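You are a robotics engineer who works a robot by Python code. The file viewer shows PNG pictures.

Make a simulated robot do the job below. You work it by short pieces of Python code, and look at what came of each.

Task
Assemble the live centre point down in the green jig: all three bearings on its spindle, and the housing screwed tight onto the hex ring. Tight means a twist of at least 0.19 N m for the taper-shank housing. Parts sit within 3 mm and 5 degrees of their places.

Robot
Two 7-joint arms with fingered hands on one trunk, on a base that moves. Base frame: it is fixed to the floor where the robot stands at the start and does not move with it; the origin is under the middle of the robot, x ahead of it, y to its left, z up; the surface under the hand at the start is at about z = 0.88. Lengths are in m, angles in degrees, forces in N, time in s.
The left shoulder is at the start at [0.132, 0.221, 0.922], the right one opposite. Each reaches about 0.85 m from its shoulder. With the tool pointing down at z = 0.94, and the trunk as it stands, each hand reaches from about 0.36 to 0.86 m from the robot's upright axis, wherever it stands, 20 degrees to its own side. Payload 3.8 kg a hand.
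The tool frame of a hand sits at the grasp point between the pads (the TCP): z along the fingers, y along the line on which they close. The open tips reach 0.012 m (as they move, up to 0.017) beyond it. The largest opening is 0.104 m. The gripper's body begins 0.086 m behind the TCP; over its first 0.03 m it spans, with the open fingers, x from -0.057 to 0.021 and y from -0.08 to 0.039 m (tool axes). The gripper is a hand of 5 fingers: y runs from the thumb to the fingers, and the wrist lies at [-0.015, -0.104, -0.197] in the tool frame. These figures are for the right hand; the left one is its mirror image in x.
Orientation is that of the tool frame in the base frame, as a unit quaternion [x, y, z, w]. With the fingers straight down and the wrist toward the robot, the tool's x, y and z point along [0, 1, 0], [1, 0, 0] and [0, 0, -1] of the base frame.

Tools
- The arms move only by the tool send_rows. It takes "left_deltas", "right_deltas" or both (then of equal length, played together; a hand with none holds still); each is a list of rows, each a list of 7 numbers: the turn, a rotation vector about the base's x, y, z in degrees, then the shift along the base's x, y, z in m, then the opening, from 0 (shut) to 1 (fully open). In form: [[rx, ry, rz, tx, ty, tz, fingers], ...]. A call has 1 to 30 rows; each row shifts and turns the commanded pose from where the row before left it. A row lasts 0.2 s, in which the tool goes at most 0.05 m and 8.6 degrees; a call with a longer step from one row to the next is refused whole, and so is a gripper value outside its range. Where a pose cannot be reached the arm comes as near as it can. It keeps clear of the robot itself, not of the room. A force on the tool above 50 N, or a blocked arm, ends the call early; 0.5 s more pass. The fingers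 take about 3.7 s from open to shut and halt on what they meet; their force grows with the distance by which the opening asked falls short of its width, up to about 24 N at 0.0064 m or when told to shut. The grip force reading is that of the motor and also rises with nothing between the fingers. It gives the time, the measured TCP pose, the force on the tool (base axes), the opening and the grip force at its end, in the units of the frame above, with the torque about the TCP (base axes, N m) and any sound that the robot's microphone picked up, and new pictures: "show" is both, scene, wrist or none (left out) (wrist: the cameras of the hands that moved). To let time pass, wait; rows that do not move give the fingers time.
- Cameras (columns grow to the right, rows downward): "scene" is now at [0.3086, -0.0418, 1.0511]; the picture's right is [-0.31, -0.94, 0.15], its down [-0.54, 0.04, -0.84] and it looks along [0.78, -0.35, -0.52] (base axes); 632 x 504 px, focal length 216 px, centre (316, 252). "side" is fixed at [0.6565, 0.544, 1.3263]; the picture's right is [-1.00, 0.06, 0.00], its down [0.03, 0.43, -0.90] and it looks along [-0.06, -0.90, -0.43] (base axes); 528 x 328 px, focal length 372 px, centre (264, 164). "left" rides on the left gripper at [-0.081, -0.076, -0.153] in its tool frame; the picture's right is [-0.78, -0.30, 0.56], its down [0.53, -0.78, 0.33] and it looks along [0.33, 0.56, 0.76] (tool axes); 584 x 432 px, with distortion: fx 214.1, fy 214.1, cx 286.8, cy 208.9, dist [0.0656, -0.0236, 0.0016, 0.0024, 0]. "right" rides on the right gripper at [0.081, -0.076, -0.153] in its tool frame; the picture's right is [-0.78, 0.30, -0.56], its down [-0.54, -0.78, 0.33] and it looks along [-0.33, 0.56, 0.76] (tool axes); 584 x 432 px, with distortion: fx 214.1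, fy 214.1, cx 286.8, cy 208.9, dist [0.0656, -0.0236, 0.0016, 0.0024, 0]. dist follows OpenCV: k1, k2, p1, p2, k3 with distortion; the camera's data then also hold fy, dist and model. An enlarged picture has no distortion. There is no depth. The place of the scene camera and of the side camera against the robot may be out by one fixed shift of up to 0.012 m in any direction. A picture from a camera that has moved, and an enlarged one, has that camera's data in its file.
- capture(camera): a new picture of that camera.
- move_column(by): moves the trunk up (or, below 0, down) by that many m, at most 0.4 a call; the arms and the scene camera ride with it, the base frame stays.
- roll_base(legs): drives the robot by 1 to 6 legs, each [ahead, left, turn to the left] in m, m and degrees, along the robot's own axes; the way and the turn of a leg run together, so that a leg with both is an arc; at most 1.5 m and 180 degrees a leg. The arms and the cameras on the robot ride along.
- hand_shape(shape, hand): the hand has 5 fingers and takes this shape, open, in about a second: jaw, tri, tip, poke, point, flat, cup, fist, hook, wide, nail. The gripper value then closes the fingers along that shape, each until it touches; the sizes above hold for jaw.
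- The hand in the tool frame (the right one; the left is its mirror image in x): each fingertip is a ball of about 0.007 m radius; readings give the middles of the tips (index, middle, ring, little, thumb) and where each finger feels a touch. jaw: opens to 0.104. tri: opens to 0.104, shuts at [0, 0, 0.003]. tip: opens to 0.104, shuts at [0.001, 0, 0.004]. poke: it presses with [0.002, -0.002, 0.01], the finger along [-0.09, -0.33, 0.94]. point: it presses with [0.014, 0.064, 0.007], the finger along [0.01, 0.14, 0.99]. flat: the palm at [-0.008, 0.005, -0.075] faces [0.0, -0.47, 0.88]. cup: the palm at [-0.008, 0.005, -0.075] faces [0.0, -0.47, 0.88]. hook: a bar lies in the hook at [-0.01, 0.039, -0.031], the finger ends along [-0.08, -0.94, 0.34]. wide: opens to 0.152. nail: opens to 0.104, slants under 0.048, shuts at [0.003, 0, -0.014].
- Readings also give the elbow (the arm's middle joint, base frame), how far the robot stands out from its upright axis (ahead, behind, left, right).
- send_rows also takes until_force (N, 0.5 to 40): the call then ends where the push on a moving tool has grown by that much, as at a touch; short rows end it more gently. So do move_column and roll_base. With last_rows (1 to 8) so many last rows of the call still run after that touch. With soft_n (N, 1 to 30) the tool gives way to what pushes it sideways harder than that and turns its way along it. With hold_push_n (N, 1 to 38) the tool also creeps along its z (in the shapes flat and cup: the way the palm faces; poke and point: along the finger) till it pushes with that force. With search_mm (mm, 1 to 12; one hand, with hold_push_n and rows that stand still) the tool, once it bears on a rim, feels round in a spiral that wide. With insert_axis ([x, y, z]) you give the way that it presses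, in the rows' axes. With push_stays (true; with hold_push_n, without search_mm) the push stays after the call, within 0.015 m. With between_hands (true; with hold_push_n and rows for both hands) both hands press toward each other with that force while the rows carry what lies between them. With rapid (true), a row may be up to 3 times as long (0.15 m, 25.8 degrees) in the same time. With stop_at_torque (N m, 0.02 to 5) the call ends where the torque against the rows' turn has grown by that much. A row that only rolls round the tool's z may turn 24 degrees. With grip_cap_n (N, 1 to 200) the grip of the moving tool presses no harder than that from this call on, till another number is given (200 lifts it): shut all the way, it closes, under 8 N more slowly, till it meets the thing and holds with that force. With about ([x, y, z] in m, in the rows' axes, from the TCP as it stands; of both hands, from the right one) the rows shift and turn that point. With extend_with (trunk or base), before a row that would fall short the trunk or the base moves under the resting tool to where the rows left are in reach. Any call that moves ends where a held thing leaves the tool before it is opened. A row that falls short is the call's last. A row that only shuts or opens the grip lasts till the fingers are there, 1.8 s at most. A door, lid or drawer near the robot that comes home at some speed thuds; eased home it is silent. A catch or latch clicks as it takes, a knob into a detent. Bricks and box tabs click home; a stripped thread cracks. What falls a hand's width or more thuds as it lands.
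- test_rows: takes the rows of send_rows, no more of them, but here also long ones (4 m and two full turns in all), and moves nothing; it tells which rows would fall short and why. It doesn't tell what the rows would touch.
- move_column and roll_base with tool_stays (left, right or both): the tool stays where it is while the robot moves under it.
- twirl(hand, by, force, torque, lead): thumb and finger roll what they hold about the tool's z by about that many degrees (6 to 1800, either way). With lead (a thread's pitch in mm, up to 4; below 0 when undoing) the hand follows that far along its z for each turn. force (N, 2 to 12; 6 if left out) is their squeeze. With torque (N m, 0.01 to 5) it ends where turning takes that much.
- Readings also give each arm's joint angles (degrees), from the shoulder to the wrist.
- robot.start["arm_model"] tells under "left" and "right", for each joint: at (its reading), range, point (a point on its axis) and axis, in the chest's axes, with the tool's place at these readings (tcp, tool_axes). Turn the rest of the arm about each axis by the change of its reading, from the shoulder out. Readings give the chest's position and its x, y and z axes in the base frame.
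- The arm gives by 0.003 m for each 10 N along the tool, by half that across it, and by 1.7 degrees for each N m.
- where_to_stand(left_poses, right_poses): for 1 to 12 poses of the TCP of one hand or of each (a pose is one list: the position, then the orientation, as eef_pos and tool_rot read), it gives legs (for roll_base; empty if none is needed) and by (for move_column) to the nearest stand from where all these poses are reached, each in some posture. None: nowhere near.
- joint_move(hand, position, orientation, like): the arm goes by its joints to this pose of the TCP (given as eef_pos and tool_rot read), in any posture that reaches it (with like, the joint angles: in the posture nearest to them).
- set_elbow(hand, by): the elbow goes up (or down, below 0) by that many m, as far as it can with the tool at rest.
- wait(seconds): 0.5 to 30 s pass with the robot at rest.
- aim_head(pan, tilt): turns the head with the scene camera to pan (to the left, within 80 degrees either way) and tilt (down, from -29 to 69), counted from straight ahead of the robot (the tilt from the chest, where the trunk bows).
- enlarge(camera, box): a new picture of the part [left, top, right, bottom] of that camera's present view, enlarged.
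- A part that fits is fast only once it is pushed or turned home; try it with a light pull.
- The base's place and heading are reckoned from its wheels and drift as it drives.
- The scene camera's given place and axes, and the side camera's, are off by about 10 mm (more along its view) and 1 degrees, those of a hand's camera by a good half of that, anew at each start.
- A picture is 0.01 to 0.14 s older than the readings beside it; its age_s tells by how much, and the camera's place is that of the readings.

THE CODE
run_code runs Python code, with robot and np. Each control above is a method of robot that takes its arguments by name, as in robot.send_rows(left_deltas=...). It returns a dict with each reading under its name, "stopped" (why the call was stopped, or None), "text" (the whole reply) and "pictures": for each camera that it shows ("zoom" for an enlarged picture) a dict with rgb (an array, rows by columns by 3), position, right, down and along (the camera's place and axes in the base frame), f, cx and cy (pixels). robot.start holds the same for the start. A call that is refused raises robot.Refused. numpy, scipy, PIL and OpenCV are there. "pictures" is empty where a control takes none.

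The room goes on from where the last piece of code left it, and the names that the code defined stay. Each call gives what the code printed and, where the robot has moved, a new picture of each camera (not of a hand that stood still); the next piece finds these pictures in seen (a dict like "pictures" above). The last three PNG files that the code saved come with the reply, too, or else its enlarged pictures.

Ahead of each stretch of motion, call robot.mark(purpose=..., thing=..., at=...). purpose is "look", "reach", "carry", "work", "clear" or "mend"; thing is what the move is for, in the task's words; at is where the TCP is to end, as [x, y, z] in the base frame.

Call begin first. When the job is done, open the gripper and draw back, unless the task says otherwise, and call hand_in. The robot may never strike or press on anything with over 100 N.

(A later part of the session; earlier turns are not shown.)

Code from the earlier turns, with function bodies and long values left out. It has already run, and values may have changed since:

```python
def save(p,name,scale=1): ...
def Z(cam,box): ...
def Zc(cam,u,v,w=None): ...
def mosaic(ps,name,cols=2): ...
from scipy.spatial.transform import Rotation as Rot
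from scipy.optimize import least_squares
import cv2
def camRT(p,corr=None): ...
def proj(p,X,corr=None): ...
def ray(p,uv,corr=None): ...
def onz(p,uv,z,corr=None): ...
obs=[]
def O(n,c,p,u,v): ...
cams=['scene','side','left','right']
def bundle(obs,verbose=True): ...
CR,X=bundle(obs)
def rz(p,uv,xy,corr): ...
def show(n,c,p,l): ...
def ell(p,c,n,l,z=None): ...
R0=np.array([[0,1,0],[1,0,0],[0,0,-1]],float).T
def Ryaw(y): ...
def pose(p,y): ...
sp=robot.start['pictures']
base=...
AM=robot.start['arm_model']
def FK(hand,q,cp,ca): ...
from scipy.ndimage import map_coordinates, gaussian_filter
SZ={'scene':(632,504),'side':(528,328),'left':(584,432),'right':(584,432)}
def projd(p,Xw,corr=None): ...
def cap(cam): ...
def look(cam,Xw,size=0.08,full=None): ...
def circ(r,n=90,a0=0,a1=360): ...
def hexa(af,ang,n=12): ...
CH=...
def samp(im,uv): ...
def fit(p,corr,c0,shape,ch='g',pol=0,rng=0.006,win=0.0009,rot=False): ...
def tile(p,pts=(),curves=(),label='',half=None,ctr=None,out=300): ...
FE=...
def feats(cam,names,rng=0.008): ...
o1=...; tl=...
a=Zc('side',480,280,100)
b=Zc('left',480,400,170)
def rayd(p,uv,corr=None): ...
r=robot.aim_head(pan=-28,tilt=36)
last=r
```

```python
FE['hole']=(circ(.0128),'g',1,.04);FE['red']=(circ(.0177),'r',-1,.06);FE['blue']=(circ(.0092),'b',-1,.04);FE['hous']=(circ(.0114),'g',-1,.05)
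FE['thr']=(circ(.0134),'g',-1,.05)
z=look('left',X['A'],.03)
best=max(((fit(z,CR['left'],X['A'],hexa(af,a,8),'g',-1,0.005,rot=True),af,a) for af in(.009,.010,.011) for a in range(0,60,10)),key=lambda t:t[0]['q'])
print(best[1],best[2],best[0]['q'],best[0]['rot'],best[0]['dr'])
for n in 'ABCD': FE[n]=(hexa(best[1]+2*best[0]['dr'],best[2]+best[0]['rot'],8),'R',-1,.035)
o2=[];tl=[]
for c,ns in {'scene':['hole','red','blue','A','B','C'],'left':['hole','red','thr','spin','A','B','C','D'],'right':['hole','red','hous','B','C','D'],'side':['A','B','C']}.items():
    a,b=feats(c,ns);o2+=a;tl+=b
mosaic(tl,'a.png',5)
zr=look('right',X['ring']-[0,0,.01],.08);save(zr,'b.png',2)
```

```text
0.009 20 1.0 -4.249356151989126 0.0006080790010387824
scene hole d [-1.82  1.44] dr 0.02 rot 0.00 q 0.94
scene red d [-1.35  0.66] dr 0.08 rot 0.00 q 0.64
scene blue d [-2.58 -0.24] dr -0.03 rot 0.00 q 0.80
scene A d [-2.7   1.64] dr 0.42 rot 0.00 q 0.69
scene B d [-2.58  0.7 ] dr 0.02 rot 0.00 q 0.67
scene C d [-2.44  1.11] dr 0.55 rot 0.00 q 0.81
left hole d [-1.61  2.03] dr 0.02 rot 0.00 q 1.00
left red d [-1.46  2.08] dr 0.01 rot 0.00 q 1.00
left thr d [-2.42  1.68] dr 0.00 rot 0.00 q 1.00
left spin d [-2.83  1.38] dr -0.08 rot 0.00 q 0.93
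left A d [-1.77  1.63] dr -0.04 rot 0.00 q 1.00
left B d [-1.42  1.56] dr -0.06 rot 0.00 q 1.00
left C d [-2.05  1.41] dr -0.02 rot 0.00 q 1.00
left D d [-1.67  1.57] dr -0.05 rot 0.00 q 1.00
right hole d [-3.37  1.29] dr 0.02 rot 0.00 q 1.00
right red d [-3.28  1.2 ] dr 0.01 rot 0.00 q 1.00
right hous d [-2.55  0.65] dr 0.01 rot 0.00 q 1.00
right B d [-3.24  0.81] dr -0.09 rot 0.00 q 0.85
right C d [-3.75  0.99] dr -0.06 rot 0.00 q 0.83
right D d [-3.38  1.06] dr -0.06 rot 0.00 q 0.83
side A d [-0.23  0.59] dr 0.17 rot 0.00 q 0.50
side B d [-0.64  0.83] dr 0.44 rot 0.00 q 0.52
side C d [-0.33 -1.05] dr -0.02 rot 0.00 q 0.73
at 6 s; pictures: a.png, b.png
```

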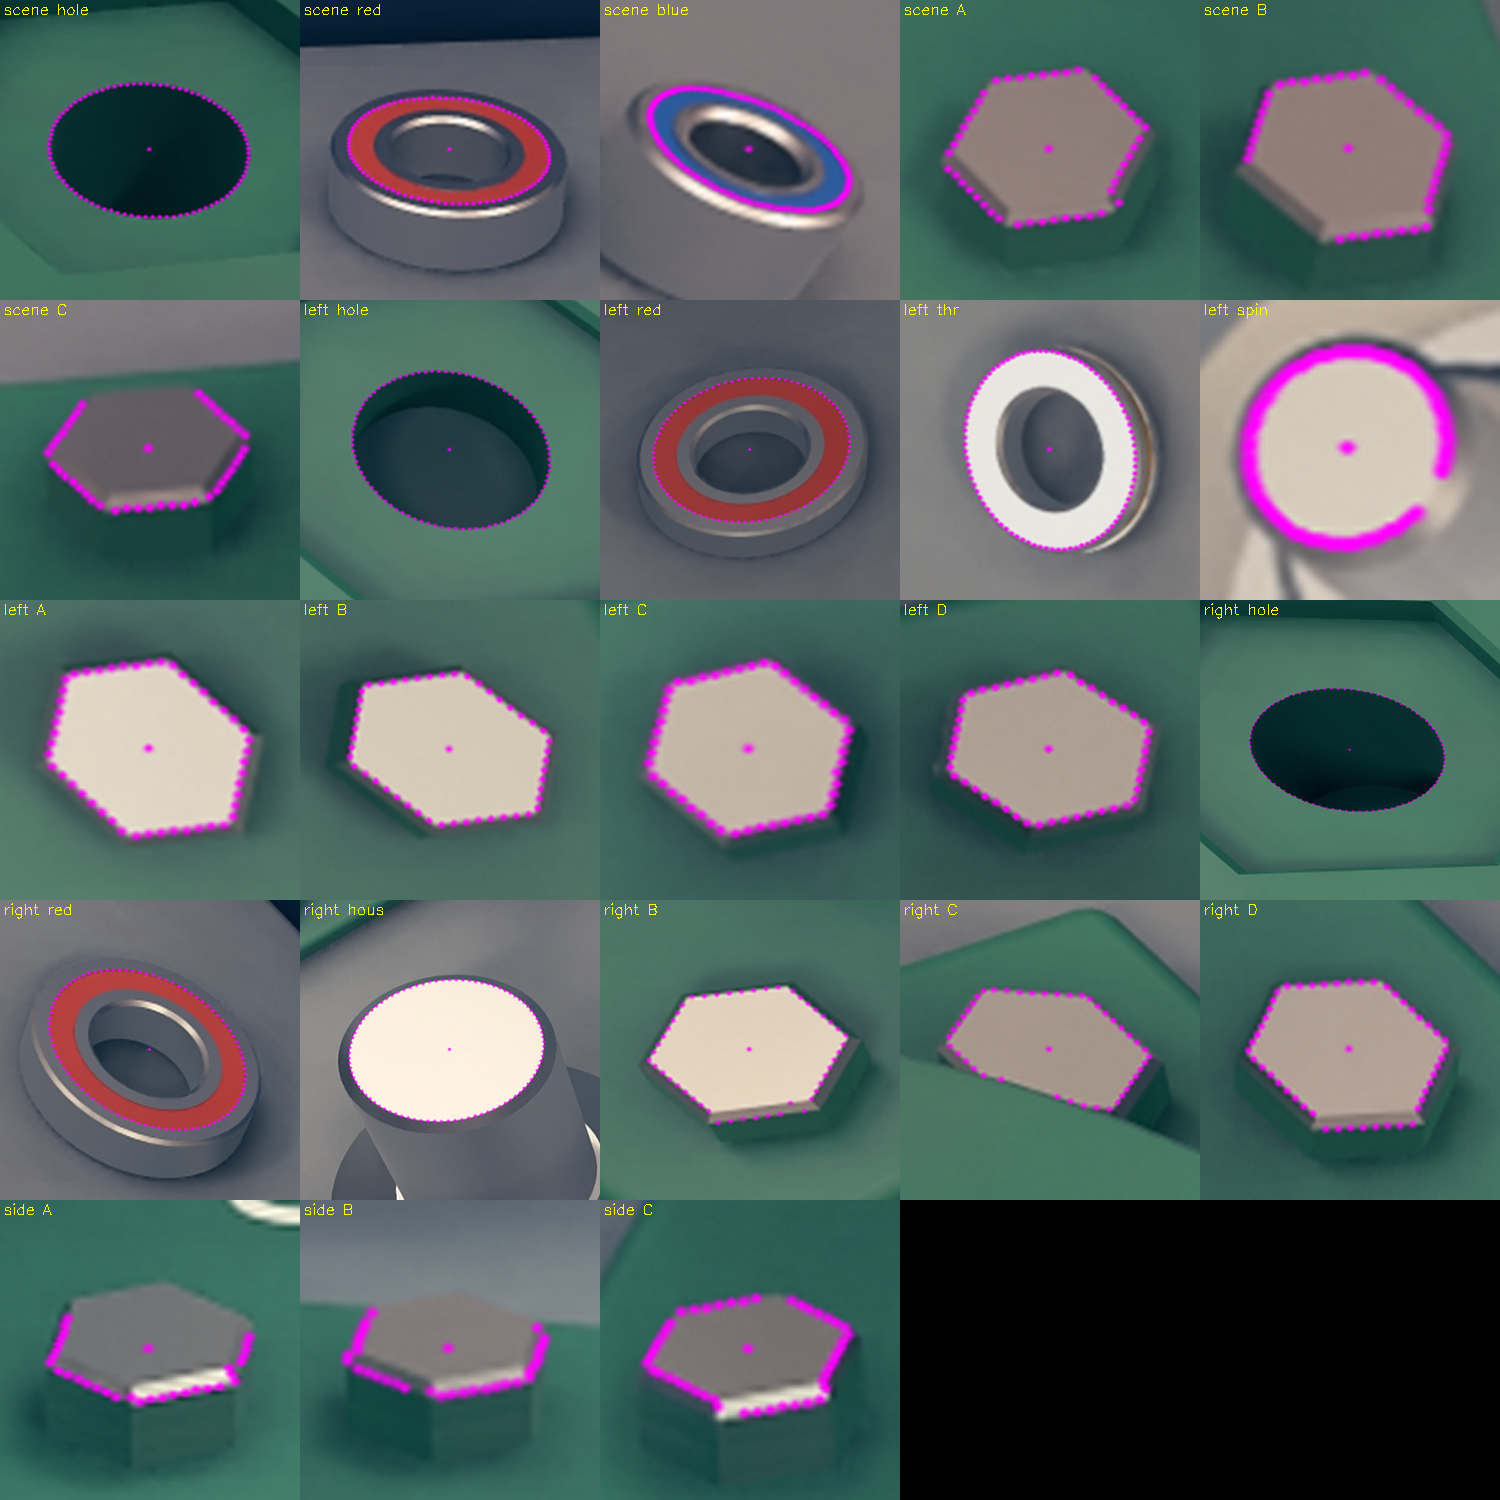

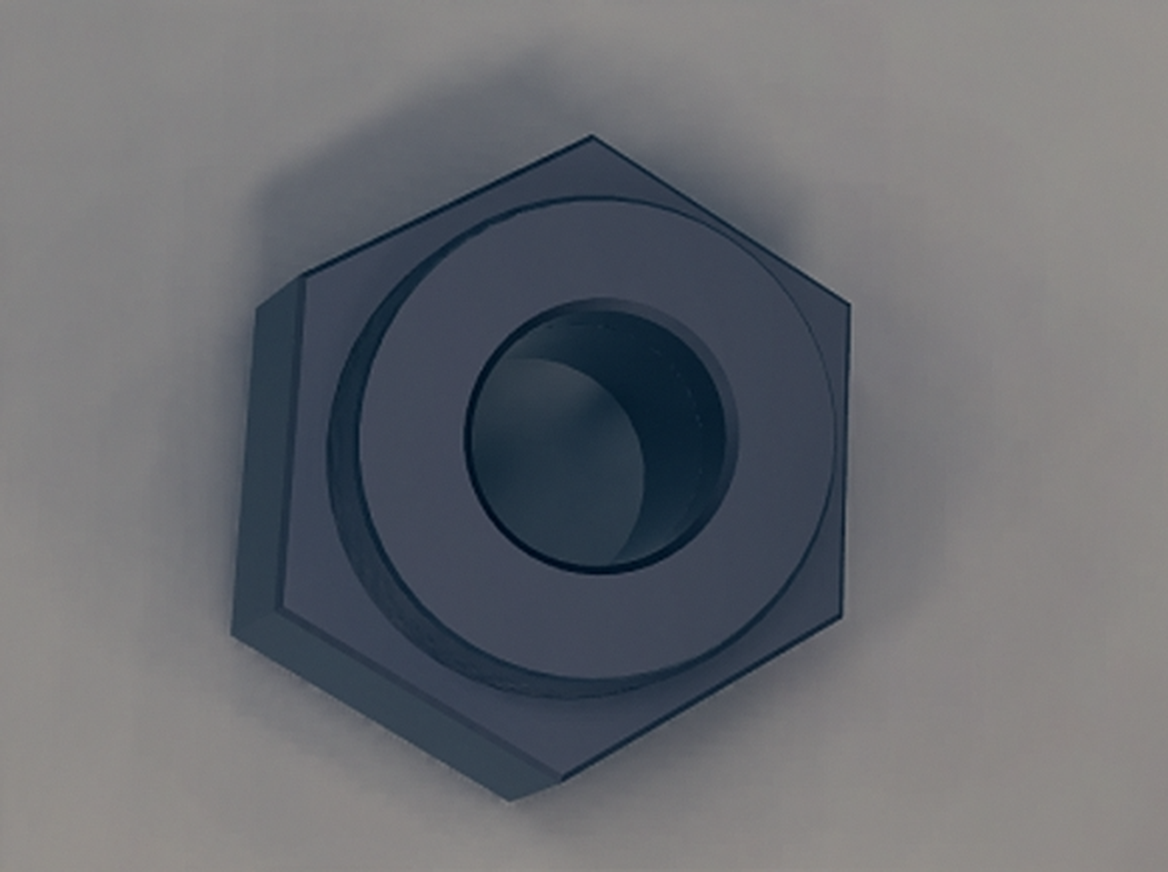

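```python
OB=[]  # name, cam, pic, uv, sigma px, premove
def slim(p): return {k:v for k,v in p.items() if k!='rgb'}
for n,c,p,uv in obs: OB.append((n,c,slim(p),uv+0.5,1.5,True))
good1={('scene','hole'),('scene','red'),('scene','blue'),('scene','hous'),('side','hole'),('side','red'),('side','blue'),('left','hole'),('left','red'),('left','hous'),('left','thr'),('left','spin'),('right','hole'),('right','red'),('right','blue'),('right','hous')}
def sg(p): return p['f']*0.0003
for n,c,p,uv in o1:
    if (c,n) in good1: OB.append((n,c,slim(p),uv,sg(p),True))
for n,c,p,uv in o2:
    if c=='side' or (c=='scene' and n in 'ABC'): continue
    OB.append((n,c,slim(p),uv,sg(p),False))
f=fit(zr,CR['right'],X['ring'],circ(.0226),'g',-1);print(f['c'],f['dr'],f['q'],f['uv']*2)
OB.append(('ring','right',slim(zr),f['uv'],sg(zr),False))
def pkey(c,p): return (c,)+tuple(np.round(p['position'],4))+tuple(np.round(p['along'],4))
def bundle2(verbose=True):
    global CR,PC
    names=sorted({o[0] for o in OB});keys=sorted({pkey(o[1],o[2]) for o in OB});rep={pkey(o[1],o[2]):o for o in OB}
    RT={k:camRT(rep[k][2]) for k in keys}
    nk=len(keys)
    def un(x):
        cr={c:x[6*i:6*i+6] for i,c in enumerate(cams)};pm=x[24:27];ss=x[27:30];pn=x[30:30+6*nk].reshape(-1,6);Xs=dict(zip(names,x[30+6*nk:].reshape(-1,3)))
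        P={}
        for k,e in zip(keys,pn):
            R,t=RT[k];c=k[0];cc=cr[c]+(e if c!='side' else 0)
            t=t+R@cc[3:]+(ss if c=='scene' else 0);R=R@Rot.from_rotvec(cc[:3]).as_matrix()
            if rep[k][5]:
                Rm=Rot.from_rotvec([0,0,pm[2]]).as_matrix();R=Rm@R;t=Rm@t+[pm[0],pm[1],0]
            P[k]=(R,t)
        return cr,pm,ss,pn,Xs,P
    ok=[pkey(o[1],o[2]) for o in OB]
    def res(x):
        cr,pm,ss,pn,Xs,P=un(x);r=[]
        for (n,c,p,uv,s,_),k in zip(OB,ok):
            R,t=P[k];Y=(Xs[n]-t)@R;r.append((np.array([p['cx'],p['cy']])+p['f']*Y[:2]/Y[2]-uv)/s)
        for c in cams:
            k=1 if c in('scene','side') else 0.55
            r.append(cr[c][:3]/np.radians(0.7*k));r.append(cr[c][3:]/(np.array([.007,.007,.011])*k))
        r.append(pm/[.002,.002,.003]);r.append(ss/.005);r.append((pn/np.array([.0012]*3+[.0007]*3)).ravel())
        for grp,s in ((list('ABCD'),.0001),(['h%d'%i for i in range(6)],.0001)):
            zz=np.array([Xs[n][2] for n in grp]);r.append((zz-zz.mean())/s)
        r.append((np.mean([Xs[n] for n in 'ABCD'],0)-Xs['hole'])[:2]/.0001)
        return np.concatenate(r)
    s=least_squares(res,np.concatenate([np.zeros(30+6*nk),np.ravel([X[n] for n in names])]),x_scale=0.01,loss='soft_l1',f_scale=2,max_nfev=30)
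    cr,pm,ss,pn,Xs,P=un(s.x);X.update(Xs);PC={}
    for k in keys:
        R0_,t0_=RT[k];R,t=P[k];PC[k]=np.r_[Rot.from_matrix(R0_.T@R).as_rotvec(),R0_.T@(t-t0_)]
    CR=dict(cr)
    for o in OB:
        if o[1] in('side','scene'): CR[o[1]]=PC[pkey(o[1],o[2])]
    cov=np.linalg.inv(s.jac.T@s.jac);sd=np.sqrt(np.diag(cov))
    if verbose:
        print('rms',np.sqrt(np.mean(s.fun**2)),np.abs(s.fun).max(),'pm',pm.round(4),'ss',ss.round(4))
        for i,c in enumerate(cams): print(c,np.degrees(cr[c][:3]).round(2),cr[c][3:].round(4),'sd',sd[6*i+3:6*i+6].round(4))
        for k,e in zip(keys,pn): print(k[0],np.array(k[1:4]),np.degrees(e[:3]).round(2),(e[3:]*1e3).round(1))
        for n,d in zip(names,sd[30+6*nk:].reshape(-1,3)): print(n,X[n].round(4),d.round(4))
bundle2()
X['jig']=np.mean([X['h%d'%i] for i in range(6)],0)
cz=PC[pkey('right',zr)]
for dz,l in ((-.008,[(591,134),(852,303),(843,618),(561,783),(276,610),(298,274)]),(-.0235,[(511,801),(231,635),(257,309)])):
    P=np.array([onz(zr,np.array(uv)/2,X['ring'][2]+dz,cz) for uv in l])-X['ring'];print(P.mean(0),np.linalg.norm(P[:,:2],axis=1).round(4),np.degrees(np.arctan2(P[:,1],P[:,0])).round(1))
print([np.degrees(np.arctan2(*(X[a]-X[b])[[1,0]])) for a,b in ('CA','DB','AB','CD')])
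# wall: sign corner
def tri(rs):
    A=np.zeros((3,3));b=np.zeros(3)
    for t,d in rs: M=np.eye(3)-np.outer(d,d);A+=M;b+=M@t
    return np.linalg.solve(A,b)
w=tri([ray(sp['scene'],(426.5,20.4),PC[pkey('scene',sp['scene'])]),ray(sp['side'],(154,7.4),CR['side'])]);nw=np.array([.9686,-.249,0]);print('sign',w,w@nw,'red',X['red']@nw)
```

```text
[ 0.58516201 -0.47253518  0.90426427] 0.00018238386720496975 0.8888888888888888 [603.55708316 435.37069277]
rms 0.5557852751365191 2.3734048062718407 pm [-0.002   0.0005 -0.0001] ss [-0.0013  0.0012 -0.001 ]
scene [0.94 1.11 0.5 ] [-0.0044 -0.0031 -0.0028] sd [0.0041 0.0023 0.0024]
side [0.16 0.41 0.26] [0.005  0.0034 0.0066] sd [0.0037 0.0035 0.0039]
left [ 0.15  0.21 -0.32] [-0.0025 -0.0071 -0.0017] sd [0.0028 0.0029 0.0031]
right [ 0.1  -0.14  0.17] [-0.0022  0.002  -0.0002] sd [0.0029 0.0027 0.0032]
left [ 0.3902 -0.127   1.3451] [-0.02 -0.04 -0.03] [-0.1 -0.2  0.4]
left [ 0.3913 -0.1265  1.4827] [ 0.02 -0.    0.04] [-0.2 -0.2 -0. ]
left [ 0.5505 -0.1267  1.4843] [ 0.01  0.04 -0.02] [ 0.2  0.2 -0.4]
right [ 0.3096 -0.3923  1.3224] [-0.09 -0.03 -0.01] [0.3 0.4 0.3]
right [ 0.3097 -0.3934  1.3238] [ 0.05 -0.03 -0.02] [-0.4  0.  -0.4]
right [ 0.4671 -0.3929  1.3226] [0.03 0.06 0.04] [ 0.1 -0.4  0.1]
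scene [ 0.2063 -0.0418  1.2643] [ 0.01 -0.    0.01] [ 0.3 -0.   0.2]
scene [ 0.3086 -0.0418  1.0511] [-0.01  0.02  0.02] [-0.2  0.  -0.5]
scene [ 0.3386 -0.0519  1.2098] [ 0.   -0.01 -0.03] [-0.2  0.   0.3]
side [0.6565 0.544  1.3263] [-0. -0. -0.] [0. 0. 0.]
A [ 0.5832 -0.1314  0.8916] [0.003  0.0029 0.0034]
B [ 0.5551 -0.2395  0.8916] [0.003  0.0029 0.0034]
C [ 0.6913 -0.1594  0.8916] [0.0031 0.0029 0.0034]
D [ 0.6632 -0.2676  0.8916] [0.0031 0.0029 0.0034]
blue [ 0.5392 -0.592   0.8901] [0.0033 0.0033 0.0036]
h0 [ 0.6553 -0.1909  0.9285] [0.0031 0.0029 0.0033]
h1 [ 0.6315 -0.1675  0.9284] [0.0031 0.0029 0.0033]
h2 [ 0.5992 -0.1764  0.9285] [0.003  0.0029 0.0033]
h3 [ 0.5906 -0.2088  0.9285] [0.003  0.0029 0.0033]
h4 [ 0.6148 -0.2322  0.9285] [0.0031 0.0029 0.0033]
h5 [ 0.6468 -0.2239  0.9285] [0.0031 0.0029 0.0033]
hole [ 0.6232 -0.1996  0.9205] [0.003  0.0029 0.0033]
hous [ 0.5152 -0.3249  1.0383] [0.003  0.0029 0.0032]
red [ 0.8141 -0.2991  0.8901] [0.0033 0.003  0.0035]
ring [ 0.5881 -0.4741  0.9043] [0.0032 0.0031 0.0035]
spin [ 0.7527 -0.0581  0.9774] [0.0031 0.003  0.0033]
thr [0.6254 0.1064 0.8882] [0.0031 0.0031 0.0034]
[-3.78654736e-05  8.40718960e-05 -8.00000000e-03] [0.0315 0.0316 0.0316 0.0316 0.0315 0.0318] [  25.8  -34.6  -94.8 -154.7  145.3   85.5]
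[-0.01758163  0.01213979 -0.0235    ] [0.0316 0.0319 0.0316] [-155.1  145.3   86. ]
[np.float64(-14.541621837849206), np.float64(-14.570442709013227), np.float64(75.43674390279966), np.float64(75.45216562729729)]
sign [ 0.84243553 -0.4419273   1.27755268] 0.9260229497843496 red 0.8630537310595451
at 6 s; pictures: none, as the robot has not moved
```

```python
from scipy.interpolate import PchipInterpolator
LOG=[]
def yawof(q): 
    v=(Rot.from_quat(q)*Rot.from_matrix(R0).inv()).as_euler('xyz',degrees=True);return v
def brief(r):
    global last;last=r
    LOG.append((cmd['p'].copy(),cmd['yaw'],{k:v for k,v in r.items() if k!='pictures'}))
    print('t',r['t'],'stopped',r['stopped'],'pos',r['right_eef_pos'],'cmd',cmd['p'].round(4),'rpy',yawof(r['right_tool_rot']).round(2),'cmdyaw',round(cmd['yaw'],2))
    print('  F',r['right_force'],'T',r['right_wrist_torque'],'open',r['right_opening'],'grip',r['right_gripper_force'],'q',r['right_joint angles'],'elbow',r['right_elbow'])
    print('  tips',r['right_fingertips'])
    for l in r['text'].split('\n'):
        if not l.startswith(('t:','left_','right_eef','right_tool','right_force:','right_wrist_torque:','right_opening','right_gripper_force','right_shape','right_fingertips','right_joint','right_elbow','trunk','robot x','stands','chest','head pan')): print('  |',l)
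cmd={'p':np.array([0.5458,-0.4748,1.1706]),'yaw':-0.1,'g':1.0}
def mkrows(wps,yaw=None,g=None,v=0.2,yspan=(0,1),gspan=(0,1),p0=None,y0=None,g0=None,nmin=2,w=35):
    p0=cmd['p'] if p0 is None else np.array(p0);y0=cmd['yaw'] if y0 is None else y0;g0=cmd['g'] if g0 is None else g0
    yaw=y0 if yaw is None else yaw;g=g0 if g is None else g
    P=np.array([p0]+[np.array(a,float) for a in wps]);d=np.r_[0,np.cumsum(np.linalg.norm(np.diff(P,axis=0),axis=1)+1e-9)]
    f=PchipInterpolator(d/d[-1],P)
    n=max(nmin,int(np.ceil(d[-1]*1.3/(v*.2))),int(np.ceil(abs(yaw-y0)*1.3/(yspan[1]-yspan[0])/(w*.2))))
    while True:
        u=(np.arange(n)+.5)/n;vel=np.minimum(1,np.minimum(u,1-u)/.22);s=np.r_[0,np.cumsum(vel)];s/=s[-1]
        Q=f(s);Y=y0+(yaw-y0)*np.clip((s-yspan[0])/(yspan[1]-yspan[0]),0,1);G=g0+(g-g0)*np.clip((s-gspan[0])/(gspan[1]-gspan[0]),0,1)
        if np.linalg.norm(np.diff(Q,axis=0),axis=1).max()<.0495 and np.abs(np.diff(Y)).max()<8.5: break
        n+=1
    return [[0,0,float(Y[i+1]-Y[i]),*map(float,Q[i+1]-Q[i]),float(G[i+1])] for i in range(n)]
def send(rows,**kw):
    for i in range(0,len(rows),30):
        ch=rows[i:i+30];r=robot.send_rows(right_deltas=ch,**kw);a=np.array(ch)
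        if r['stopped'] or any(k in kw for k in('hold_push_n','soft_n')):
            cmd['p']=np.array(r['right_eef_pos'],float);cmd['yaw']=float(yawof(r['right_tool_rot'])[2])
        else: cmd['p']=cmd['p']+a[:,3:6].sum(0);cmd['yaw']+=a[:,2].sum()
        cmd['g']=float(a[-1,6]);brief(r)
        if r['stopped']: break
    return r
def toolv(v,yaw=None): return Ryaw(cmd['yaw'] if yaw is None else yaw).apply(v)
ZT=0.8803
tg=X['ring']-toolv([-.002,0,0],-4.6);tg[2]=0.94
rr=mkrows([tg],yaw=-4.6,g=0.074/.104,nmin=13)
ll=mkrows([[0.48,0.32,1.10]],yaw=-20,p0=last['left_eef_pos'],y0=0,g0=1,nmin=13,v=.24)
if len(ll)>len(rr): rr=mkrows([tg],yaw=-4.6,g=0.074/.104,nmin=len(ll))
t=robot.test_rows(right_deltas=rr,left_deltas=ll)['text'];print(len(rr),t)
if 'every row' in t:
    robot.mark(purpose='reach',thing='hex ring',at=[float(tg[0]),float(tg[1]),0.898])
    r=robot.hand_shape(shape='tri',hand='right');brief(r)
    r=send(rr,left_deltas=ll)
```

```text
13 every row is in reach
left fingertips at the last pose, as now bent (base frame): [[0.531, 0.294, 1.097], [0.538, 0.31, 1.096], [0.545, 0.326, 1.1], [0.547, 0.341, 1.119], [0.424, 0.34, 1.098]]
right fingertips at the last pose, as now bent (base frame): [[0.645, -0.47, 0.938], [0.644, -0.487, 0.937], [0.643, -0.504, 0.941], [0.64, -0.519, 0.96], [0.528, -0.467, 0.939]]
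t 7.1 stopped None pos [0.5454, -0.4754, 1.1721] cmd [ 0.5458 -0.4748  1.1706] rpy [ 0.    0.   -0.16] cmdyaw -0.1
  F [-0.2, -0.1, 0.5] T [-0.03, -0.01, 0.01] open 0.1022 grip 0.2 q [35.8, 85.5, 30.6, 101.7, 89.3, -108.4, 9.9] elbow [0.2525, -0.5133, 1.1006]
  tips [[0.0094, 0.0578, 0.0028], [-0.0088, 0.0589, 0.0041], [-0.0243, -0.0071, -0.0527], [-0.0365, -0.0089, -0.0573], [0.0003, -0.0591, 0.0018]]
t 10.2 stopped None pos [0.5865, -0.4713, 0.9401] cmd [ 0.5882 -0.4721  0.94  ] rpy [ 0.24  0.09 -4.62] cmdyaw -4.6
  F [-0.6, -1.0, -0.9] T [-0.01, -0.01, -0.03] open 0.074 grip 0.1 q [3.0, 52.7, 41.7, 119.4, 60.7, -94.0, 5.9] elbow [0.2236, -0.4689, 0.9341]
  tips [[0.0092, 0.0444, 0.0039], [-0.0094, 0.0435, 0.0043], [-0.0249, -0.007, -0.0548], [-0.0359, -0.0074, -0.0619], [0.0004, -0.0452, 0.0034]]
  | left joints allow a turn about the tool's z of: [100.0, -50.0]
  | right joints allow a turn about the tool's z of: [70.0, -100.0]
at 10 s; pictures: scene, right, left, side
```

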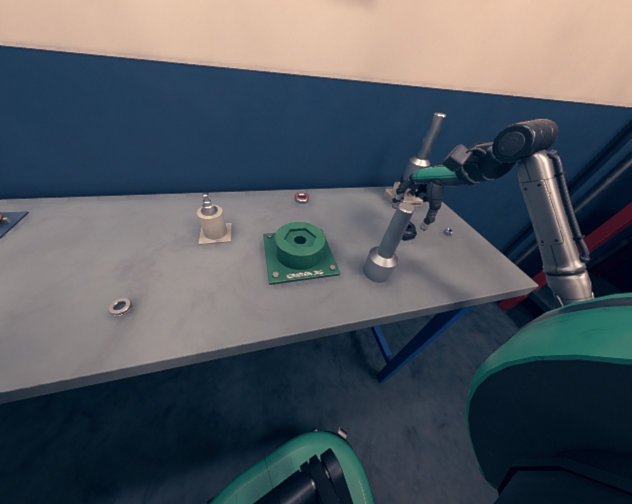

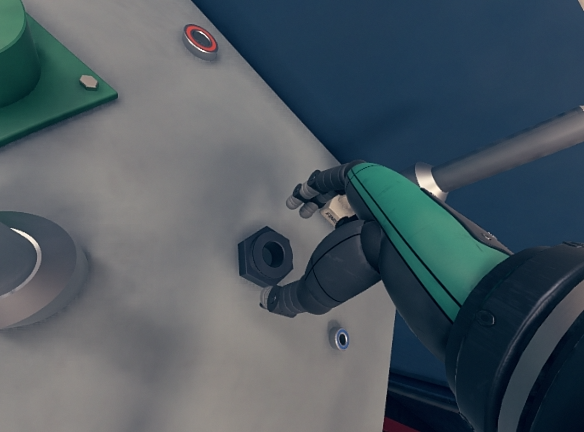

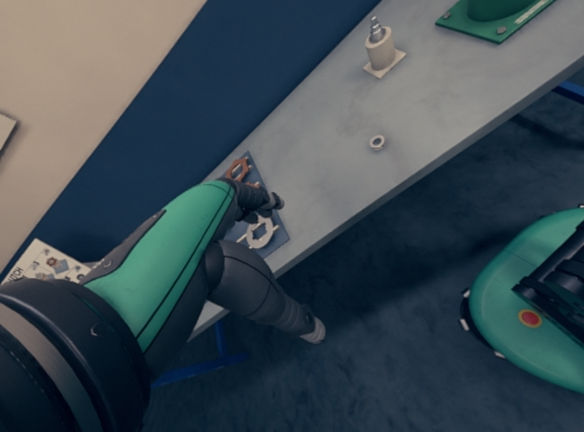

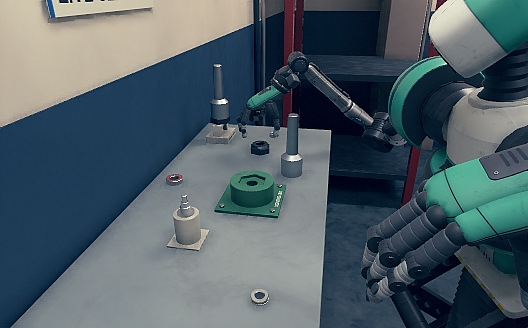

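```python
def toolpose(r=None):
    r=r or last;return Rot.from_quat(r['right_tool_rot']).as_matrix(),np.array(r['right_eef_pos'],float)
def ballcurve(p,corr,c,rad=.007):
    R,t=camRT(p,corr);d=c-t;d/=np.linalg.norm(d);a=np.cross(d,[0,0,1.]);a/=np.linalg.norm(a);b=np.cross(d,a);th=np.linspace(0,2*np.pi,40)
    return proj(p,c+rad*(np.outer(np.cos(th),a)+np.outer(np.sin(th),b)),corr)
def tipsW(r=None):
    R,t=toolpose(r);T=np.array((r or last)['right_fingertips'])[[0,1,4]];return T@R.T+t
tw=tipsW();tl=[]
for c,q,s in (('right',tw[:2].mean(0),.05),('right',tw[2],.04),('side',tw.mean(0),.09),('scene',tw[2],.05),('side',seen['right']['position']-[0,0,.03],.18),('scene',seen['right']['position'],.16)):
    z=look(c,q,s);tl.append(tile(z,curves=[ballcurve(z,CR[c],a) for a in list(tw)+[seen['right']['position']]]))
mosaic(tl,'a.png',2)
FE['ring']=(circ(.0228),'g',-1,.07)
o3,t3=feats('right',['red','blue','ring','D']);a,b=feats('left',['thr']);o3+=a;t3+=b
mosaic(t3,'b.png',5)
R,t=toolpose();Rc,tc=camRT(seen['right']);print(R.T@(tc-t),R.T@Rc)
```

```text
right red d [1.71 0.07] dr 0.04 rot 0.00 q 0.84
right blue d [0.6  0.12] dr -0.01 rot 0.00 q 1.00
right ring d [ 0.96 -0.26] dr 0.22 rot 0.00 q 0.53
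right D d [1.3 0.2] dr -0.05 rot 0.00 q 0.81
left thr d [0.46 0.82] dr -0.21 rot 0.00 q 0.76
[ 0.08174967 -0.0766234  -0.15243824] [[-0.77646495 -0.53431811 -0.33407534]
 [ 0.29470951 -0.77649708  0.55695474]
 [-0.55699953  0.33400066  0.7603914 ]]
at 10 s; pictures: a.png, b.png
```

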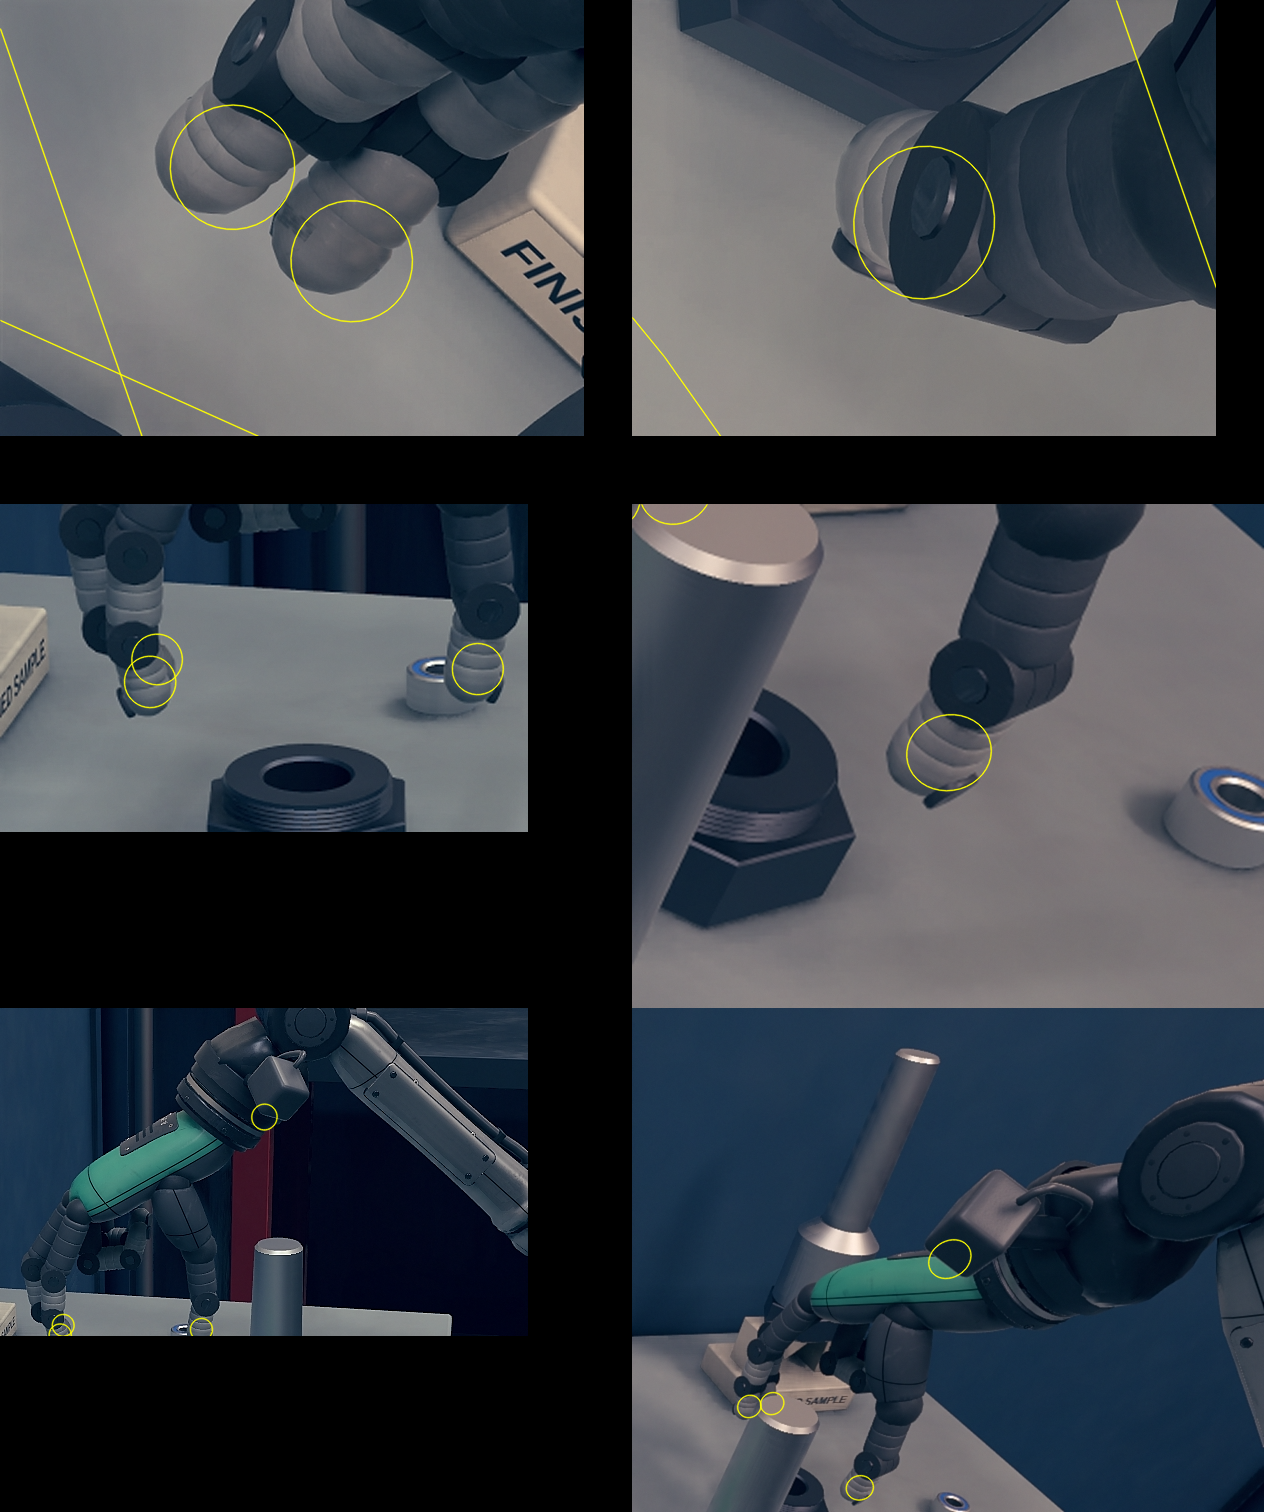

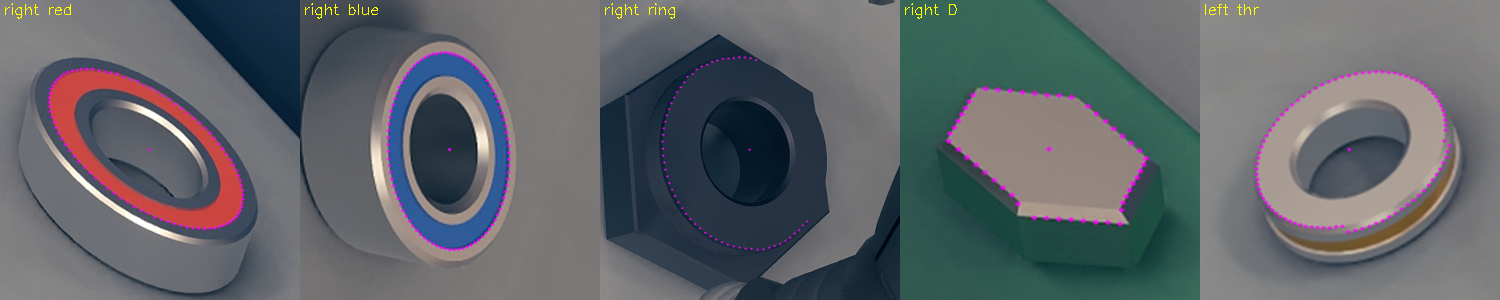

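```python
za=look('right',tw[:2].mean(0),.05);zb=look('side',tw.mean(0),.09);zc=look('scene',tw[2],.05)
for n,c,p,uv in o3: OB.append((n,c,slim(p),uv,sg(p)*(2 if n in('ring','thr') else 1),False))
for n,c,p,uv in (('t0','right',za,(217,151)),('t1','right',za,(332,233)),('t0','side',zb,(147,185)),('t2','side',zb,(472,172)),('t2','scene',zc,(298,255))): OB.append((n,c,slim(p),np.array(uv,float),2.0,False))
for i in range(3): X['t%d'%i]=tw[i].copy()
PRI=[(['t0','t1','t2'],tw.copy())]
import inspect
def bundle2(verbose=True):
    global CR,PC
    names=sorted({o[0] for o in OB});keys=sorted({pkey(o[1],o[2]) for o in OB});rep={pkey(o[1],o[2]):o for o in OB}
    RT={k:camRT(rep[k][2]) for k in keys};nk=len(keys)
    def un(x):
        cr={c:x[6*i:6*i+6] for i,c in enumerate(cams)};pm=x[24:27];ss=x[27:30];pn=x[30:30+6*nk].reshape(-1,6);Xs=dict(zip(names,x[30+6*nk:].reshape(-1,3)));P={}
        for k,e in zip(keys,pn):
            R,t=RT[k];c=k[0];cc=cr[c]+(e if c!='side' else 0)
            t=t+R@cc[3:]+(ss if c=='scene' else 0);R=R@Rot.from_rotvec(cc[:3]).as_matrix()
            if rep[k][5]:
                Rm=Rot.from_rotvec([0,0,pm[2]]).as_matrix();R=Rm@R;t=Rm@t+[pm[0],pm[1],0]
            P[k]=(R,t)
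        return cr,pm,ss,pn,Xs,P
    ok=[pkey(o[1],o[2]) for o in OB]
    def res(x):
        cr,pm,ss,pn,Xs,P=un(x);r=[]
        for (n,c,p,uv,s,_),k in zip(OB,ok):
            R,t=P[k];Y=(Xs[n]-t)@R;r.append((np.array([p['cx'],p['cy']])+p['f']*Y[:2]/Y[2]-uv)/s)
        for c in cams:
            k=1 if c in('scene','side') else 0.55
            r.append(cr[c][:3]/np.radians(0.7*k));r.append(cr[c][3:]/(np.array([.007,.007,.011])*k))
        r.append(pm/[.002,.002,.003]);r.append(ss/.005);r.append((pn/np.array([.0012]*3+[.0007]*3)).ravel())
        for grp,s in ((list('ABCD'),.0001),(['h%d'%i for i in range(6)],.0001)):
            zz=np.array([Xs[n][2] for n in grp]);r.append((zz-zz.mean())/s)
        r.append((np.mean([Xs[n] for n in 'ABCD'],0)-Xs['hole'])[:2]/.0001)
        for ns,Pp in PRI:
            d=np.array([Xs[n] for n in ns])-Pp;r.append(d.mean(0)/.0008);r.append((d-d.mean(0)).ravel()/.0004)
        return np.concatenate(r)
    s=least_squares(res,np.concatenate([np.zeros(30+6*nk),np.ravel([X[n] for n in names])]),x_scale=0.01,max_nfev=30)
    cr,pm,ss,pn,Xs,P=un(s.x);X.update(Xs);PC={}
    for k in keys:
        R0_,t0_=RT[k];R,t=P[k];PC[k]=np.r_[Rot.from_matrix(R0_.T@R).as_rotvec(),R0_.T@(t-t0_)]
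    CR=dict(cr)
    for o in OB:
        if o[1] in('side','scene'): CR[o[1]]=PC[pkey(o[1],o[2])]
    X['jig']=np.mean([X['h%d'%i] for i in range(6)],0)
    print('rms',np.sqrt(np.mean(s.fun**2)),np.abs(s.fun).max(),'pm',pm.round(4),'ss',ss.round(4))
    for i,c in enumerate(cams): print(c,np.degrees(cr[c][:3]).round(2),cr[c][3:].round(4))
    print({n:X[n].round(4).tolist() for n in names if not(n[0]=='h' and len(n)==2)})
bundle2();print(tw.round(4),X['jig'])
for to in ([.623,-.2,.99],[.623,-.2,.94]):
    print(robot.test_rows(right_deltas=[[0,0,0,0,0,.06,.5],[0,0,-10,*(np.array(to)-cmd['p']-[0,0,.06]),.5]])['text'])
# arm postures by swivel
def IK(p,yaw,ez,q0,r=None):
    r=r or last;Rt=Ryaw(yaw).as_matrix();lo,hi=np.array(AM['right']['range']).T
    def f(q):
        a,R,pts=FK('right',q,r['chest position'],r['chest axes'])
        return np.r_[(a-p)*1e3,Rot.from_matrix(R@Rt.T).as_rotvec()*200,(pts[3,2]-ez)*50]
    s=least_squares(f,np.clip(q0,lo+1,hi-1),bounds=(lo,hi));return s.x,np.abs(s.fun[:6]).max(),FK('right',s.x,r['chest position'],r['chest axes'])[2]
def segd(a,b,c,d):
    u=np.linspace(0,1,40)[:,None];A=a+(b-a)*u;B=c+(d-c)*u;return np.linalg.norm(A[:,None]-B[None],axis=2).min()
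HT=X['hous'].copy();HB=HT-[0,0,.15]
for n,p,y in (('ring',[.588,-.474,.897],-4.6),('mid',[.61,-.33,.97],-10),('jig',[.623,-.2,.938],-14.5),('jig45',[.623,-.2,.938],45.5),('red',[.814,-.3,.891],0),('spin',[.753,-.058,.95],20),('thr',[.625,.106,.891],45)):
    for ez in (.93,1.02,1.1):
        q,e,pts=IK(np.array(p),y,ez,last['right_joint angles']);print(n,ez,q.round(0),round(e,1),pts[3].round(3),'hous',round(segd(pts[3],pts[5],HT,HB),3),round(segd(pts[4],pts[5],HT,HB),3))
```

```text
rms 0.5388266552127556 2.1094612727556523 pm [-0.002   0.0008 -0.0003] ss [-0.0018  0.0002 -0.0006]
scene [0.96 1.16 0.52] [-0.0037 -0.0035 -0.0037]
side [0.17 0.48 0.31] [0.0069 0.0019 0.0062]
left [ 0.2   0.22 -0.28] [-0.0018 -0.0075 -0.0043]
right [ 0.07 -0.1   0.2 ] [-0.0006  0.0039 -0.0015]
{'A': [0.5822, -0.1331, 0.8926], 'B': [0.554, -0.2413, 0.8926], 'C': [0.6905, -0.1613, 0.8926], 'D': [0.6623, -0.2696, 0.8926], 'blue': [0.5376, -0.594, 0.8912], 'hole': [0.6222, -0.2014, 0.9215], 'hous': [0.5139, -0.3267, 1.0394], 'red': [0.8133, -0.3013, 0.8912], 'ring': [0.5867, -0.4763, 0.9055], 'spin': [0.7521, -0.0599, 0.9785], 't0': [0.6312, -0.4658, 0.936], 't1': [0.6296, -0.4836, 0.9356], 't2': [0.5416, -0.4671, 0.9367], 'thr': [0.6248, 0.1051, 0.8891]}
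[[ 0.6315 -0.4657  0.9362]
 [ 0.6291 -0.4842  0.9357]
 [ 0.5415 -0.4672  0.9368]] [ 0.62209483 -0.20179712  0.92949353]
every row is in reach
right fingertips at the last pose, as now bent (base frame): [[0.666, -0.202, 0.987], [0.662, -0.219, 0.987], [0.608, -0.222, 1.046], [0.605, -0.233, 1.053], [0.578, -0.188, 0.988]]
every row is in reach
right fingertips at the last pose, as now bent (base frame): [[0.666, -0.202, 0.937], [0.662, -0.219, 0.937], [0.608, -0.222, 0.996], [0.605, -0.233, 1.003], [0.578, -0.188, 0.938]]
ring 0.93 [ -5.  52.  41. 119.  59. -86.   5.] 0.0 [ 0.198 -0.462  0.93 ] hous 0.166 0.166
ring 1.02 [-37.  66.  59. 119.  71. -68.  13.] 0.0 [ 0.162 -0.497  1.02 ] hous 0.166 0.166
ring 1.1 [-66.  70.  80. 119.  77. -58.  17.] 0.0 [ 0.155 -0.505  1.075] hous 0.166 0.166
mid 0.93 [  30.   50.   10.  132.   48. -109.   33.] 0.0 [ 0.311 -0.448  0.93 ] hous 0.095 0.092
mid 1.02 [ 21.  73.  10. 132.  62. -92.  45.] 0.0 [ 0.267 -0.501  1.02 ] hous 0.118 0.118
mid 1.1 [-64.  88.  90. 132.  71. -77.  51.] 0.0 [ 0.242 -0.514  1.1  ] hous 0.127 0.127
jig 0.93 [  48.   42.  -25.  134.   34. -115.   56.] 0.0 [ 0.381 -0.407  0.931] hous 0.07 0.056
jig 1.02 [  68.   59.  -47.  134.   50. -102.   71.] 0.0 [ 0.375 -0.462  1.02 ] hous 0.076 0.065
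jig 1.1 [102.  67. -82. 134.  59. -90.  80.] 0.0 [ 0.366 -0.478  1.1  ] hous 0.102 0.096
jig45 0.93 [ 40.  47.  -8. 124.  71. -94.  -4.] 0.0 [ 0.348 -0.43   0.93 ] hous 0.037 0.032
jig45 1.02 [ 53.  68. -29. 124.  84. -74.   1.] 0.0 [ 0.326 -0.486  1.02 ] hous 0.068 0.067
jig45 1.1 [102.  78. -84. 124.  94. -59.   1.] 0.0 [ 0.314 -0.501  1.1  ] hous 0.089 0.089
red 0.93 [ 55.  30. -14.  86.  30. -87.  10.] 0.0 [ 0.424 -0.359  0.93 ] hous 0.019 0.031
red 1.02 [ 74.  52. -53.  86.  55. -71.  28.] 0.0 [ 0.411 -0.435  1.02 ] hous 0.063 0.078
red 1.1 [104.  57. -94.  86.  71. -56.  36.] 0.0 [ 0.409 -0.449  1.1  ] hous 0.089 0.102
spin 0.93 [  62.   10.  -27.   98.   27. -100.   16.] 0.0 [ 0.464 -0.259  0.93 ] hous 0.084 0.117
spin 1.02 [ 81.  31. -56.  98.  53. -84.  35.] 0.0 [ 0.477 -0.351  1.02 ] hous 0.015 0.063
spin 1.1 [102.  37. -82.  98.  67. -70.  43.] 0.0 [ 0.474 -0.376  1.1  ] hous 0.069 0.089
thr 0.93 [ 64.  11. -55. 108.  39. -89.  26.] 0.0 [ 0.466 -0.251  0.93 ] hous 0.09 0.164
thr 1.02 [ 85.  20. -75. 108.  54. -74.  39.] 0.0 [ 0.499 -0.294  1.02 ] hous 0.036 0.135
thr 1.1 [103.  22. -92. 108.  64. -61.  48.] 0.0 [ 0.507 -0.303  1.1  ] hous 0.065 0.142
at 10 s; pictures: scene, side, 276_zoom.png, 278_zoom.png, 280_zoom.png
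```

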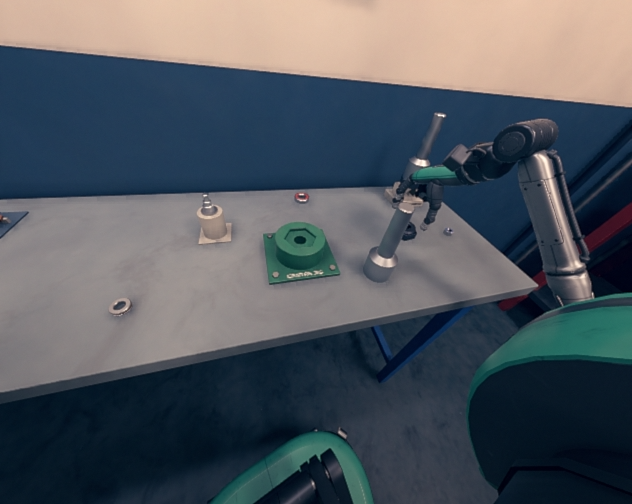

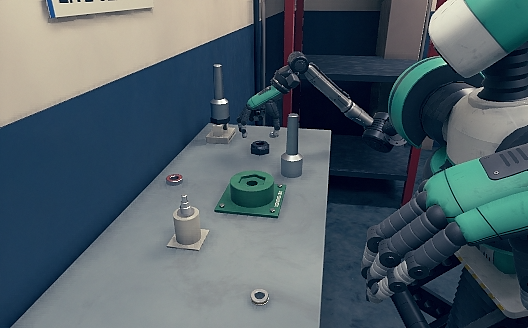

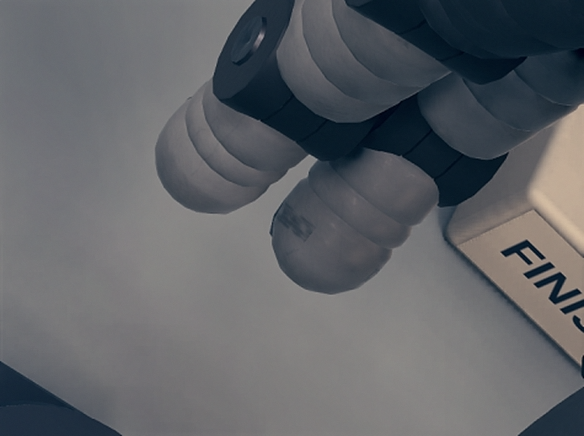

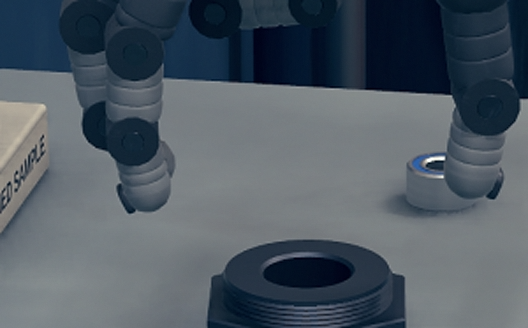

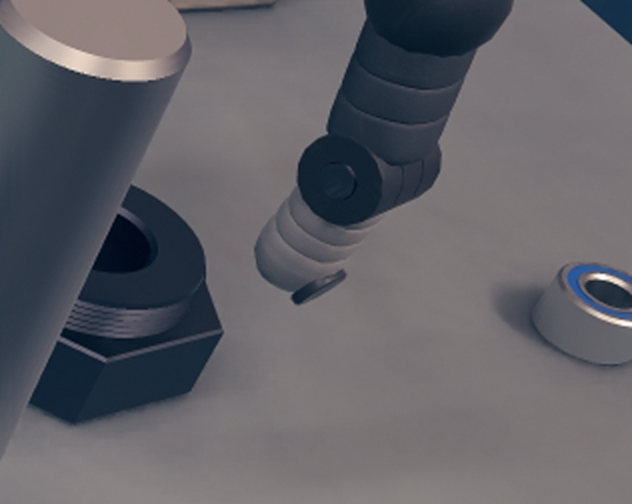

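```python
def sim(rows,q,r=None,hand='right',W=None,sub=3):
    r=r or last;cp,ca=r['chest position'],r['chest axes'];q=np.array(q,float);p,R,_=FK(hand,q,cp,ca);out=[]
    lo,hi=np.array(AM[hand]['range']).T;W=np.ones(7) if W is None else W
    for row in rows:
        for k in range(sub):
            p=p+np.array(row[3:6])/sub;R=Rot.from_rotvec(np.radians(row[:3])/sub).as_matrix()@R
            for it in range(2):
                a,Ra,pts=FK(hand,q,cp,ca);e=np.r_[p-a,Rot.from_matrix(R@Ra.T).as_rotvec()*.3];J=np.zeros((6,7))
                for j in range(7):
                    qq=q.copy();qq[j]+=.01;b,Rb,_=FK(hand,qq,cp,ca);J[:,j]=np.r_[b-a,Rot.from_matrix(Rb@Ra.T).as_rotvec()*.3]/.01
                w=W.copy();dq=w*(np.linalg.pinv(J*w)@e);bad=(q+dq<lo)|(q+dq>hi)
                if bad.any(): w[bad]=1e-3;dq=w*(np.linalg.pinv(J*w,rcond=1e-3)@e)
                q=np.clip(q+dq,lo,hi)
        out.append((q.copy(),FK(hand,q,cp,ca)))
    return out
o=sim(rr,LOG[0][2]['right_joint angles']);print(o[-1][0].round(1),o[-1][1][2][3],last['right_joint angles'],last['right_elbow'])
o=sim(ll,LOG[0][2]['left_joint angles'],hand='left');print(o[-1][0].round(1),o[-1][1][2][3],last['left_joint angles'],last['left_elbow'])
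print(last['chest position'],last['trunk travel left (down, up)'])
```

```text
[  10.7   46.9   39.4  119.5   55.3 -100.     2.1] [ 0.24479765 -0.44703817  0.90949413] [3.0, 52.7, 41.7, 119.4, 60.7, -94.0, 5.9] [0.2236, -0.4689, 0.9341]
[107.1 108.8 -49.5 134.5 115.4 -86.3  12.8] [0.15172055 0.50509646 1.10758935] [130.1, 104.7, -69.2, 134.4, 111.6, -92.9, 15.8] [0.1811, 0.5086, 1.0826]
[0.1865, 0.0001, 1.1033] [-0.179, 0.277]
at 10 s; pictures: none, as the robot has not moved
```

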